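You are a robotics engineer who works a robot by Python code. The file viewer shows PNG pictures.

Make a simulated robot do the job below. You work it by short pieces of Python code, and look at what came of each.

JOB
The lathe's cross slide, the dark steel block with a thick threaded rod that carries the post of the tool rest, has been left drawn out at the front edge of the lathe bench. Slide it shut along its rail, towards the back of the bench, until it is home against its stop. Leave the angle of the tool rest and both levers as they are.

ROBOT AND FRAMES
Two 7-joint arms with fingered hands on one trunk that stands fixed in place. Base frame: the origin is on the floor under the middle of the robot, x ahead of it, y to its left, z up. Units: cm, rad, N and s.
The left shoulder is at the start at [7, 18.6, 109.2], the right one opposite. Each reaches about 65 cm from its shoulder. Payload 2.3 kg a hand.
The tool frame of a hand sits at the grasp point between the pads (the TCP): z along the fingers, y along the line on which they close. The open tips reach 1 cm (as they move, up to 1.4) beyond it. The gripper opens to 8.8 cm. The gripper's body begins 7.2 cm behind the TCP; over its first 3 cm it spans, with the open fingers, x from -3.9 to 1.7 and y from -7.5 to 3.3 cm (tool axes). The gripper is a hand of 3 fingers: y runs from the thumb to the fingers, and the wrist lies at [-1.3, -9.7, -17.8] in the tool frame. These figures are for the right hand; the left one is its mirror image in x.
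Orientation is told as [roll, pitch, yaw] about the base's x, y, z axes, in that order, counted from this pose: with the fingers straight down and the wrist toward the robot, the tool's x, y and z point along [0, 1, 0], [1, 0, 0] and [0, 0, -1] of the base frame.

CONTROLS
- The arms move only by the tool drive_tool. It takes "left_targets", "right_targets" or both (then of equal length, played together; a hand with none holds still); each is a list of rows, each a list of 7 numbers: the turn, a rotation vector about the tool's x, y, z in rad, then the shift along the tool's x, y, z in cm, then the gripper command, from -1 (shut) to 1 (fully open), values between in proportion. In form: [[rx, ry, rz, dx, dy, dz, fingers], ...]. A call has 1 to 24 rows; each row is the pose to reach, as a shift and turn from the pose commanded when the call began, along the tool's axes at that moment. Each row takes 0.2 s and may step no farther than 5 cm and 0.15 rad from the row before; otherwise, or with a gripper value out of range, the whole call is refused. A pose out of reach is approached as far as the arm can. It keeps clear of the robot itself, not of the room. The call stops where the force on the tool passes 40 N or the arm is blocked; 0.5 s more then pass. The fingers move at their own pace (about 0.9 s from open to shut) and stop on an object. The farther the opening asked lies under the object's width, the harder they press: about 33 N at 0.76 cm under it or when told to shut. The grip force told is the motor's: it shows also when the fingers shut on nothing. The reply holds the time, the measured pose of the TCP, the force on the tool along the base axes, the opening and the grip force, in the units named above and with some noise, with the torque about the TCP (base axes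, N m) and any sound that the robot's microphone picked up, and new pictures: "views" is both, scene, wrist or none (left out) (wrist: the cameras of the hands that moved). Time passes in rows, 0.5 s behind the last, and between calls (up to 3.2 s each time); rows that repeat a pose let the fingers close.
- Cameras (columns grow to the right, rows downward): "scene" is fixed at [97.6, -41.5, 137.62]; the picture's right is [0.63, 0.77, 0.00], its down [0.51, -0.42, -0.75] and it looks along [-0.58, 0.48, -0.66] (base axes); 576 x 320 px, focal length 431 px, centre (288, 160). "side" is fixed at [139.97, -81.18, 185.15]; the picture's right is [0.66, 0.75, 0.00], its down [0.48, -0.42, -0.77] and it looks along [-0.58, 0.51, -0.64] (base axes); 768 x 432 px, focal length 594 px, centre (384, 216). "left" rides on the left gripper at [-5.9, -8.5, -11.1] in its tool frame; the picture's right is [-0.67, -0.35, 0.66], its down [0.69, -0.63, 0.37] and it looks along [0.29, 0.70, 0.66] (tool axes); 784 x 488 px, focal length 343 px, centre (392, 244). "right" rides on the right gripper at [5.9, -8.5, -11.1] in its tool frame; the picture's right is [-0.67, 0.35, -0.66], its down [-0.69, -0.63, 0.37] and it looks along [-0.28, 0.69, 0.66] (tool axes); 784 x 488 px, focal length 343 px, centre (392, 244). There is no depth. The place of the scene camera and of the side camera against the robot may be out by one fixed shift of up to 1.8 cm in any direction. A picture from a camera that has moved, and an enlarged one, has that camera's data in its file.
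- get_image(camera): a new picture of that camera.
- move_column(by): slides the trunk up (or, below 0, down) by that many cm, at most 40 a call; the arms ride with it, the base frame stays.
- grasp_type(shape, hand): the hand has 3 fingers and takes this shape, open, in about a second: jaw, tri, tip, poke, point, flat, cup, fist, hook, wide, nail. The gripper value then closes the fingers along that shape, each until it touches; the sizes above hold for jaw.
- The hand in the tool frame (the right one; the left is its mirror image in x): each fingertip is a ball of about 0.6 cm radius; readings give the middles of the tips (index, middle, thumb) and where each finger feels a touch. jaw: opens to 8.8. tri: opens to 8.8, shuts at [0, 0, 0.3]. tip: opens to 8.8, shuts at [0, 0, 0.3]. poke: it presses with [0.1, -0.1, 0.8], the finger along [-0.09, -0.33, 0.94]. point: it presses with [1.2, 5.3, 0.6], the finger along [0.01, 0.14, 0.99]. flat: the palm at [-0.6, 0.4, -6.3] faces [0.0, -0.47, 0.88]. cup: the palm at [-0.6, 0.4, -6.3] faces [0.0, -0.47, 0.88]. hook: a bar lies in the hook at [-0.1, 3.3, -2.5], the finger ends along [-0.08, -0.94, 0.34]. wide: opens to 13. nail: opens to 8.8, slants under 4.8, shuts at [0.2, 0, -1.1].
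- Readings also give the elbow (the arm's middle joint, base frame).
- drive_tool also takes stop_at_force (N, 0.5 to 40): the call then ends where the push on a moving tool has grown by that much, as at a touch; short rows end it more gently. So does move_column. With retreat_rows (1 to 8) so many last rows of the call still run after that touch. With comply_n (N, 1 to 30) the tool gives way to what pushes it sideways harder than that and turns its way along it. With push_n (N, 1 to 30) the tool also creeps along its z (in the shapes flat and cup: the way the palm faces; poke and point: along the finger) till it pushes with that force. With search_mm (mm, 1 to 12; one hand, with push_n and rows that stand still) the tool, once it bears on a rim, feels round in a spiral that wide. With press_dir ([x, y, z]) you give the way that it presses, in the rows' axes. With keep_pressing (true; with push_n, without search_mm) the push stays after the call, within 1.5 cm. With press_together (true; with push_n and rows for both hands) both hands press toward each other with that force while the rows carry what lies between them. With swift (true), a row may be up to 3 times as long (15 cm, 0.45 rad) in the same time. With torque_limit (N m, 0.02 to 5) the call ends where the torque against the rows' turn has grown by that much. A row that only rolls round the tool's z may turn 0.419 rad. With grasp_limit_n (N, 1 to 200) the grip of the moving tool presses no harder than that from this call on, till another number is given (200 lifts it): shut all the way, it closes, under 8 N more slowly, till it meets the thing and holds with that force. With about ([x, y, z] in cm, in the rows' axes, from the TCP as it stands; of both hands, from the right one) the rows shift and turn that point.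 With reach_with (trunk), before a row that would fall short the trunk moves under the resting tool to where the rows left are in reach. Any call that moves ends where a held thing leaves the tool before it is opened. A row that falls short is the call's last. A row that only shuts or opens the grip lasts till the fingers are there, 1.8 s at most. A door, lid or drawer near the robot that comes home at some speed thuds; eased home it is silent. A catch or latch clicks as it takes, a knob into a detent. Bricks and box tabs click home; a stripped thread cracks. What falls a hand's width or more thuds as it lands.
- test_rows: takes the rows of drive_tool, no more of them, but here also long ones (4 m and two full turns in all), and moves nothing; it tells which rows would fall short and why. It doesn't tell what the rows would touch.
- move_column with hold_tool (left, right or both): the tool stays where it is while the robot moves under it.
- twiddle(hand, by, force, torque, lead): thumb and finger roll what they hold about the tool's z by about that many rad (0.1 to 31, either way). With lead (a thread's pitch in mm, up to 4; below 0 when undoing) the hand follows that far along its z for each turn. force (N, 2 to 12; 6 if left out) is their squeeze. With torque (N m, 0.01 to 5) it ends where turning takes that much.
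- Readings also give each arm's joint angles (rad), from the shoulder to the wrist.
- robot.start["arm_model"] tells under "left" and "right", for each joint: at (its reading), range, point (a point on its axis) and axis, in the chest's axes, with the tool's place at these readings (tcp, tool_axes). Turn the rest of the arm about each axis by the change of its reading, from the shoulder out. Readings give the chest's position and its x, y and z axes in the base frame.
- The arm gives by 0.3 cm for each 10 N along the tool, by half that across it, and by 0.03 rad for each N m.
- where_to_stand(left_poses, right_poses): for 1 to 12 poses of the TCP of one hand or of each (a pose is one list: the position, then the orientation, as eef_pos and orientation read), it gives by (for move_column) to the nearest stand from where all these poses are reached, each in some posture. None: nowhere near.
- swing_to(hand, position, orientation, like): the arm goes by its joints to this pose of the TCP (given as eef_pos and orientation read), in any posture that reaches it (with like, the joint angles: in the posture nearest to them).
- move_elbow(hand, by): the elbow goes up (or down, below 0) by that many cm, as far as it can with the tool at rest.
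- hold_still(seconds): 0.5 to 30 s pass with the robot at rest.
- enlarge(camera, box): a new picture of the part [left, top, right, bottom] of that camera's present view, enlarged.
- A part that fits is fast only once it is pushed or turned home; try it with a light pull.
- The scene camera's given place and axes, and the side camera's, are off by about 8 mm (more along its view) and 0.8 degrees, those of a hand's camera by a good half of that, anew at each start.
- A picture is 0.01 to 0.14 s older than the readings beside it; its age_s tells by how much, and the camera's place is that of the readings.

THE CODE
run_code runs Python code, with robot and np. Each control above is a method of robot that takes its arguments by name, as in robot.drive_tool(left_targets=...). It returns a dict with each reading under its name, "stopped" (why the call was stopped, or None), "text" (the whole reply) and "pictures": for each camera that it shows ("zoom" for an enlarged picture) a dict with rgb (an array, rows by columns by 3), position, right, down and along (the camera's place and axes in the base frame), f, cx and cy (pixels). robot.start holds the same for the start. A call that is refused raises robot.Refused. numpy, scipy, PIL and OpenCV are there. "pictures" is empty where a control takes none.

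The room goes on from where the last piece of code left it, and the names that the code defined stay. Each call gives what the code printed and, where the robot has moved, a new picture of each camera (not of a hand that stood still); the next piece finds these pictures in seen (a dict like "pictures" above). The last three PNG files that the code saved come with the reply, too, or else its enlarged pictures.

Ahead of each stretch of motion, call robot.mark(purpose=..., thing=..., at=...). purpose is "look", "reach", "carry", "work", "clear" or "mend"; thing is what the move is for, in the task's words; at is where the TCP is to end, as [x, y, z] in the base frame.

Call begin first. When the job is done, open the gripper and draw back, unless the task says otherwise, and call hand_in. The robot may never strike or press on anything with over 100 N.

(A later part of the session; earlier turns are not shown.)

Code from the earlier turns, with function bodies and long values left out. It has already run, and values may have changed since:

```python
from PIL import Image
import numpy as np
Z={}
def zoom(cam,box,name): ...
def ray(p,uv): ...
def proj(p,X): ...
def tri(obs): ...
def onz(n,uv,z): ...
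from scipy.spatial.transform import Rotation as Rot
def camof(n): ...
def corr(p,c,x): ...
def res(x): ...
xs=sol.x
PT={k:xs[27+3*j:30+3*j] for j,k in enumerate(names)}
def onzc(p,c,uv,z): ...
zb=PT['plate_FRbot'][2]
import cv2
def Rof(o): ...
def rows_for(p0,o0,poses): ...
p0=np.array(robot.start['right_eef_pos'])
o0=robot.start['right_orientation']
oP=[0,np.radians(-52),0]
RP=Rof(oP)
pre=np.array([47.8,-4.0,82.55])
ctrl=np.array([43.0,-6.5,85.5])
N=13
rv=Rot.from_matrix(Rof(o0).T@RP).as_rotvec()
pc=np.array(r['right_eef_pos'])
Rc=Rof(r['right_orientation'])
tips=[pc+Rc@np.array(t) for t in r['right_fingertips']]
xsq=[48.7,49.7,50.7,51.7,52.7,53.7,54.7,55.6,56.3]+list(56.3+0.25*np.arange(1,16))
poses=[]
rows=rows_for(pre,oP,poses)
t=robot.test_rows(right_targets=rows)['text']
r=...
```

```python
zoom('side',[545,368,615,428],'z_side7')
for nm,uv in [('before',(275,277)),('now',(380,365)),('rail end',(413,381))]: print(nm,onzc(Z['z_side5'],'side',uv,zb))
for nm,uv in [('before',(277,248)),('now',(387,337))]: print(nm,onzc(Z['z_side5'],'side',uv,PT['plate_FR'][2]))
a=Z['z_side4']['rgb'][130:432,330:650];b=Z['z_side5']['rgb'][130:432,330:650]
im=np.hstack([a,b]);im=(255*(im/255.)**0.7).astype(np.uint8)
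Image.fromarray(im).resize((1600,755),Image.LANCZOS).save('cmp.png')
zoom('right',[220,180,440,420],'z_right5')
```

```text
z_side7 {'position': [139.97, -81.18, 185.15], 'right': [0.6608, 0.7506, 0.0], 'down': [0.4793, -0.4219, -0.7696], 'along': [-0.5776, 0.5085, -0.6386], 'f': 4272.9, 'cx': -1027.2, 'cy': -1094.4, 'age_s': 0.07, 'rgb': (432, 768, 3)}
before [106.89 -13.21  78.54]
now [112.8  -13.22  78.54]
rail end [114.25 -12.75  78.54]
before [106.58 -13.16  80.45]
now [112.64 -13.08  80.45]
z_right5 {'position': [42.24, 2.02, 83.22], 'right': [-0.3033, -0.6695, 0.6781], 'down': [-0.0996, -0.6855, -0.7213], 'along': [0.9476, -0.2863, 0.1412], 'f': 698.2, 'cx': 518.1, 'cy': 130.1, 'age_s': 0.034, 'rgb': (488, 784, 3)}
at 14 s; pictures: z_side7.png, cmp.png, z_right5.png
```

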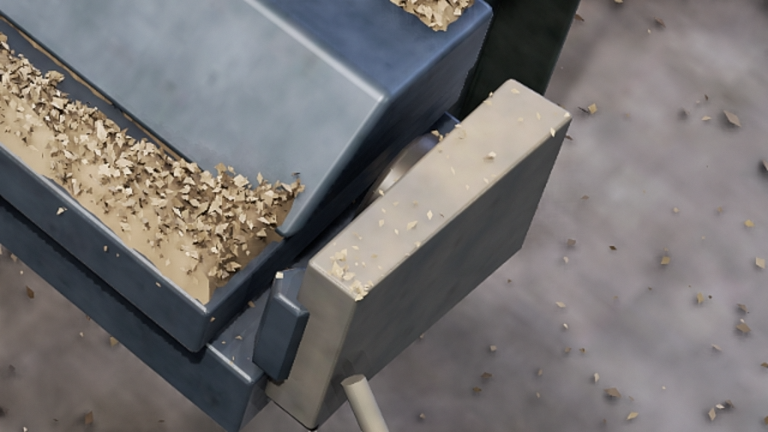

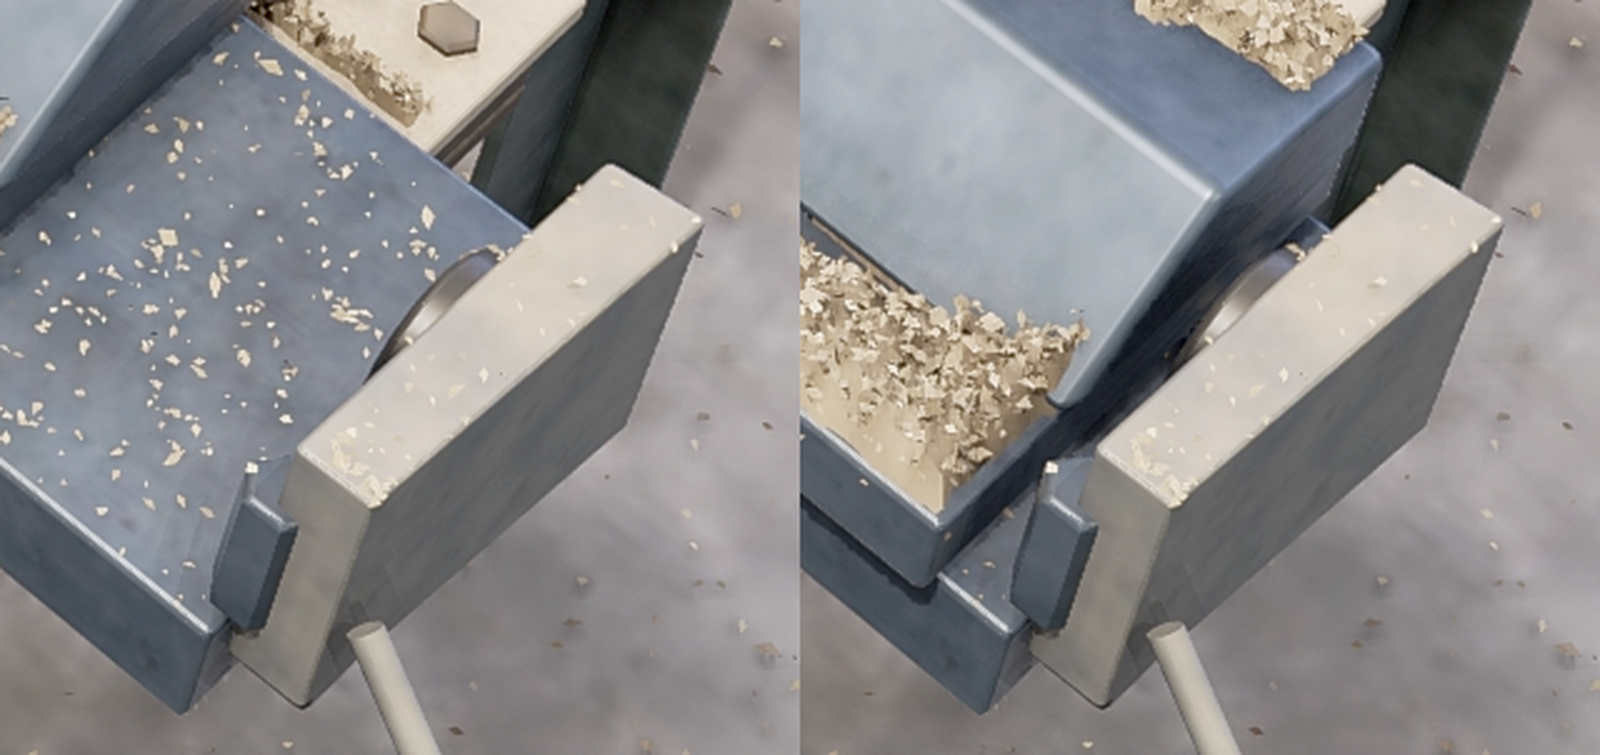

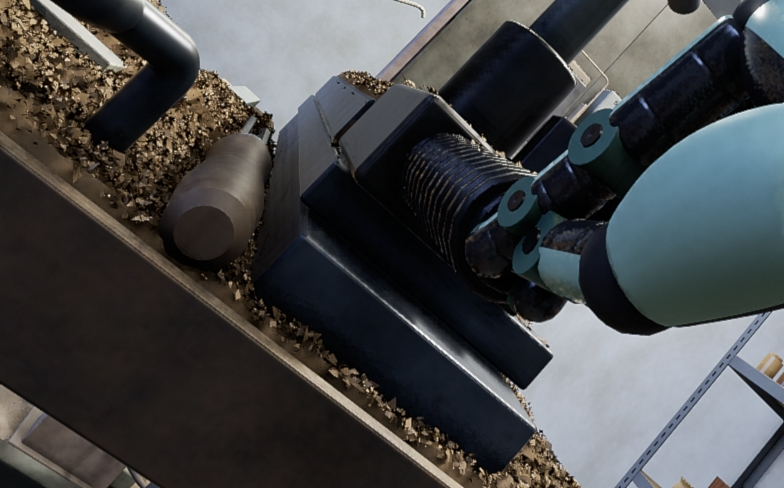

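```python
dx=RP.T@np.array([1,0,0.])
rows=[[0,0,0,*map(float,dx*0.16*i),-1] for i in range(1,19)]
robot.mark(purpose='work',thing='the cross slide, pressed home against its stop',at=[56.5,-4.0,82.9])
r=robot.drive_tool(right_targets=rows,stop_at_force=18,views='none')
print(r['text'])
zoom('side',[545,368,615,428],'z_side8')
a=cv2.cvtColor(Z['z_side7']['rgb'],cv2.COLOR_RGB2GRAY).astype(np.float32);b=cv2.cvtColor(Z['z_side8']['rgb'],cv2.COLOR_RGB2GRAY).astype(np.float32)
print('shift px (about 30 px/cm)',cv2.phaseCorrelate(a[100:300,20:280],b[100:300,20:280]))
```

```text
time: 16.8
left_eef_pos: [37.01, 15.0, 96.71]
left_orientation: [0.0, 0.0, -0.001]
left_contact_force: [-0.3, 0.5, -0.1]
left_torque: [0.03, -0.01, -0.01]
left_gripper_width: 8.76
left_gripper_force: 0.1
left_shape: jaw
left_fingertips: [[-0.53, 4.92, 0.15], [0.89, 5.01, 0.34], [-0.03, -4.98, 0.1]]
left_joint angles: [2.925, -0.073, 0.087, 2.353, 0.26, 0.077, -0.148]
left_elbow: [14.34, 16.66, 130.94]
right_eef_pos: [56.12, -3.88, 82.96]
right_orientation: [-0.001, -0.902, 0.0]
right_contact_force: [-13.5, -1.5, 1.3]
right_torque: [-0.01, 0.03, 0.04]
right_gripper_width: 0.0
right_gripper_force: 4.9
right_shape: jaw
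right_fingertips: [[0.5, -0.42, 0.09], [-0.88, -0.59, -0.15], [-0.06, 0.22, 0.0]]
right_joint angles: [1.456, -0.213, 0.318, 1.134, 0.178, 1.293, -0.391]
right_elbow: [28.61, -12.9, 104.33]
right joints allow a turn about the tool's z of: [1.047, -2.793]
trunk travel left (down, up): [-65.0, 19.0]
chest position: [-0.21, 0.12, 109.18]
chest axes: [[1.0, 0.0001, 0.002], [-0.0001, 1.0, -0.0003], [-0.002, 0.0003, 1.0]]
stopped in row 7 (right hand): the force on the tool changed by as much as was asked; the commanded pose now lies on the row's line, as far along as the tool got
z_side8 {'position': [139.97, -81.18, 185.15], 'right': [0.6608, 0.7506, 0.0], 'down': [0.4793, -0.4219, -0.7696], 'along': [-0.5776, 0.5085, -0.6386], 'f': 4272.9, 'cx': -1027.2, 'cy': -1094.4, 'age_s': 0.069, 'rgb': (432, 768, 3)}
shift px (about 30 px/cm) ((-0.011361077896509642, -0.00933070635899469), 0.9910452544600875)
at 18 s; pictures: scene, side, z_side8.png
```

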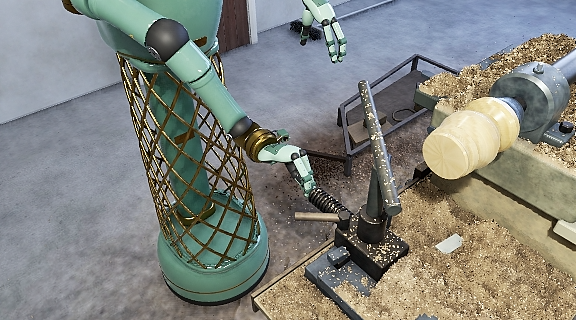

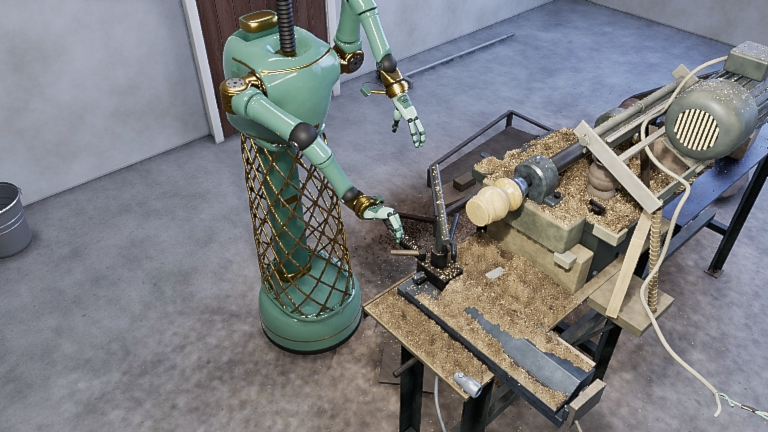

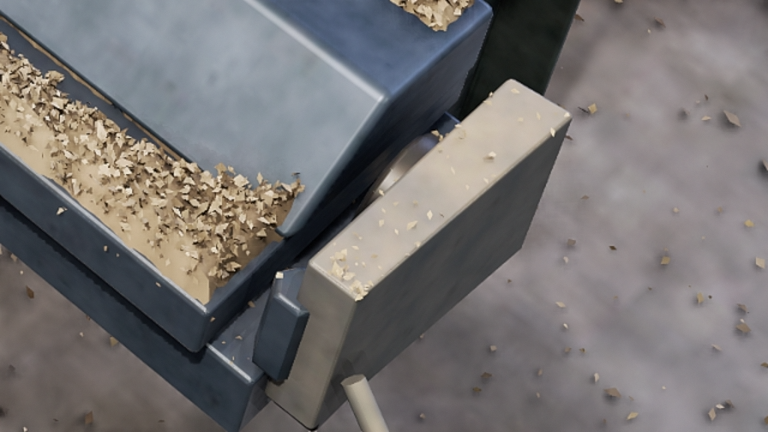

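```python
D=[(-0.8,0,0,-1),(-2.2,0,0.1,-1),(-4.2,-0.4,0.5,-0.8),(-6.6,-1.3,1.3,-0.35),(-8.9,-2.6,2.5,0.1),(-10.8,-4.0,3.8,0.55),(-12.1,-5.1,4.9,1),(-12.8,-5.7,5.5,1),(-13,-6,5.8,1)]
rows=[[0,0,0,*map(float,RP.T@np.array(d[:3])),d[3]] for d in D]
t=robot.test_rows(right_targets=rows)['text'];print(t)
if 'every row is in reach' in t:
    robot.mark(purpose='clear',thing='the cross slide',at=[43.6,-10,88.5])
    r=robot.drive_tool(right_targets=rows,views='both')
    print(r['text'])
    zoom('side',[545,368,615,428],'z_side9')
    b=cv2.cvtColor(Z['z_side9']['rgb'],cv2.COLOR_RGB2GRAY).astype(np.float32)
    print('shift px',cv2.phaseCorrelate(a[100:300,20:280],b[100:300,20:280]))
    p=zoom('scene',[260,60,440,290],'z_scene9');q=corr(p,'scene',xs);im=p['rgb'].copy()
    for k in ['lever_end','hex_top','rest_endR','rest_endL','BR','BL','plate_FR']:
        cv2.circle(im,tuple(int(round(v)) for v in proj(q,PT[k]+[6.0,0.05,0])),2,(255,0,0),-1)
    for k in ['lever2_base','chip']:
        cv2.circle(im,tuple(int(round(v)) for v in proj(q,PT[k])),2,(0,255,0),-1)
    Image.fromarray(im).resize((1152,640),Image.LANCZOS).save('z_scene9.png')
    zoom('side',[350,190,510,330],'z_side10')
```

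```text
every row is in reach
right fingertips at the last pose, as now bent (base frame): [[43.5, -9.4, 88.2], [43.1, -10.8, 88.2], [43.9, -10.0, 88.8]]
time: 22.0
left_eef_pos: [37.34, 14.91, 96.59]
left_orientation: [0.0, 0.002, -0.001]
left_contact_force: [0.8, 0.7, 0.6]
left_torque: [0.02, 0.02, 0.01]
left_gripper_width: 8.76
left_gripper_force: 0.1
left_shape: jaw
left_fingertips: [[-0.53, 4.92, 0.15], [0.89, 5.01, 0.34], [-0.03, -4.98, 0.1]]
left_joint angles: [2.941, -0.072, 0.091, 2.37, 0.262, 0.082, -0.147]
left_elbow: [13.75, 16.64, 131.01]
right_eef_pos: [43.61, -10.05, 88.55]
right_orientation: [0.0, -0.904, -0.001]
right_contact_force: [0.0, 0.3, 0.6]
right_torque: [-0.02, 0.01, 0.05]
right_gripper_width: 8.16
right_gripper_force: 0.1
right_shape: jaw
right_fingertips: [[0.54, 4.89, 0.31], [-1.01, 4.96, 0.29], [0.08, -5.0, 0.06]]
right_joint angles: [1.777, -0.08, 0.298, 2.162, 0.152, 1.967, -0.216]
right_elbow: [29.91, -16.05, 111.64]
right joints allow a turn about the tool's z of: [5.236, -0.873]
trunk travel left (down, up): [-65.0, 19.0]
chest position: [0.45, -0.0, 109.25]
chest axes: [[1.0, 0.0, -0.0041], [0.0, 1.0, -0.0002], [0.0041, 0.0002, 1.0]]
z_side9 {'position': [139.97, -81.18, 185.15], 'right': [0.6608, 0.7506, 0.0], 'down': [0.4793, -0.4219, -0.7696], 'along': [-0.5776, 0.5085, -0.6386], 'f': 4272.9, 'cx': -1027.2, 'cy': -1094.4, 'age_s': 0.08, 'rgb': (432, 768, 3)}
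shift px ((-0.0037125250134408816, -0.001570518584344427), 0.9939437822412561)
z_scene9 {'position': [97.6, -41.5, 137.62], 'right': [0.6331, 0.7741, 0.0], 'down': [0.5095, -0.4167, -0.7528], 'along': [-0.5828, 0.4766, -0.6582], 'f': 599.6, 'cx': 201.7, 'cy': 139.1, 'age_s': 0.128, 'rgb': (320, 576, 3)}
z_side10 {'position': [139.97, -81.18, 185.15], 'right': [0.6608, 0.7506, 0.0], 'down': [0.4793, -0.4219, -0.7696], 'along': [-0.5776, 0.5085, -0.6386], 'f': 1831.2, 'cx': 242.1, 'cy': 80.2, 'age_s': 0.116, 'rgb': (432, 768, 3)}
at 25 s; pictures: scene, right, side, z_side9.png, z_scene9.png, z_side10.png
```

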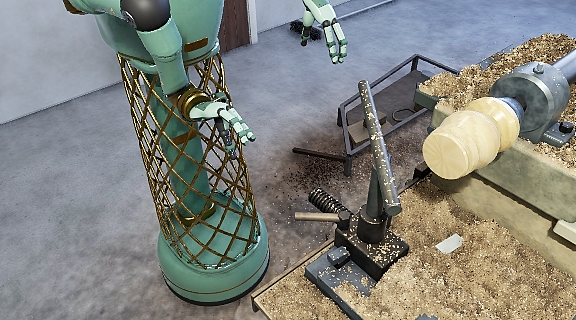

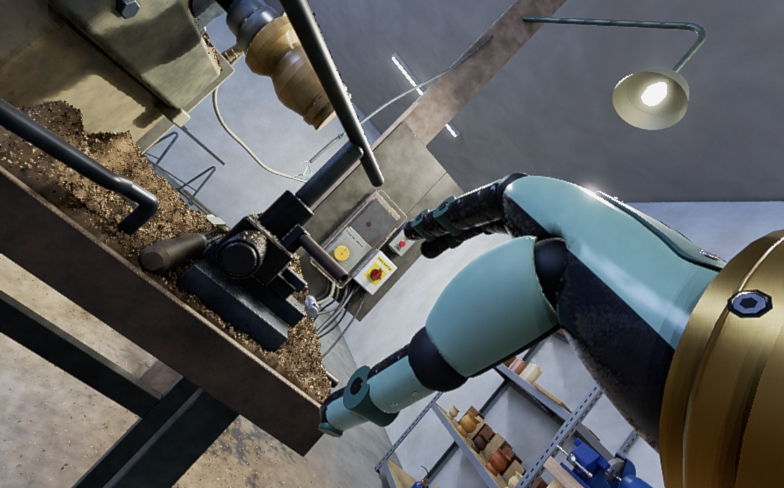

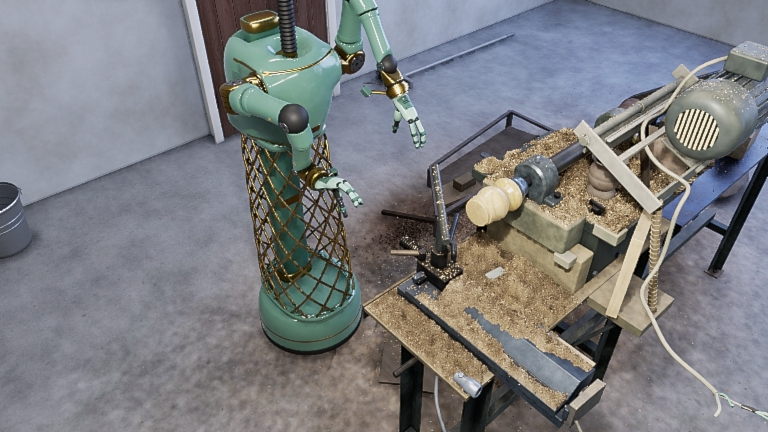

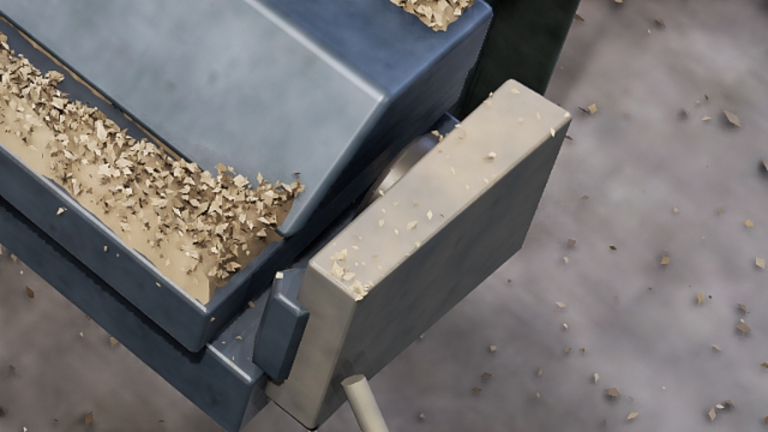

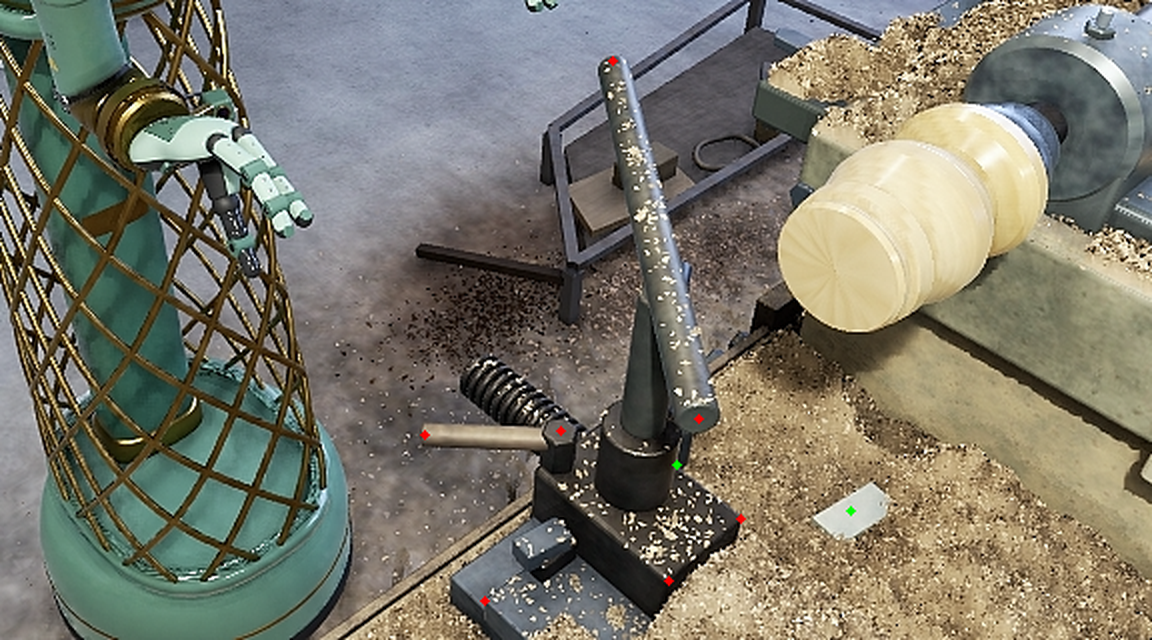

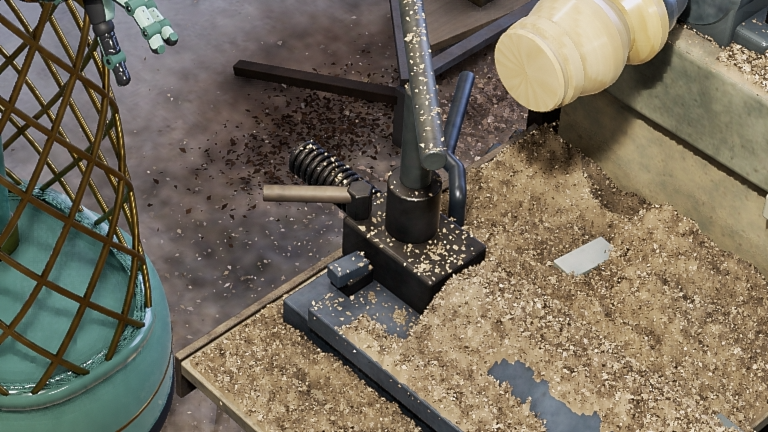

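Request:
hand_in()

```text
Handed in.
```

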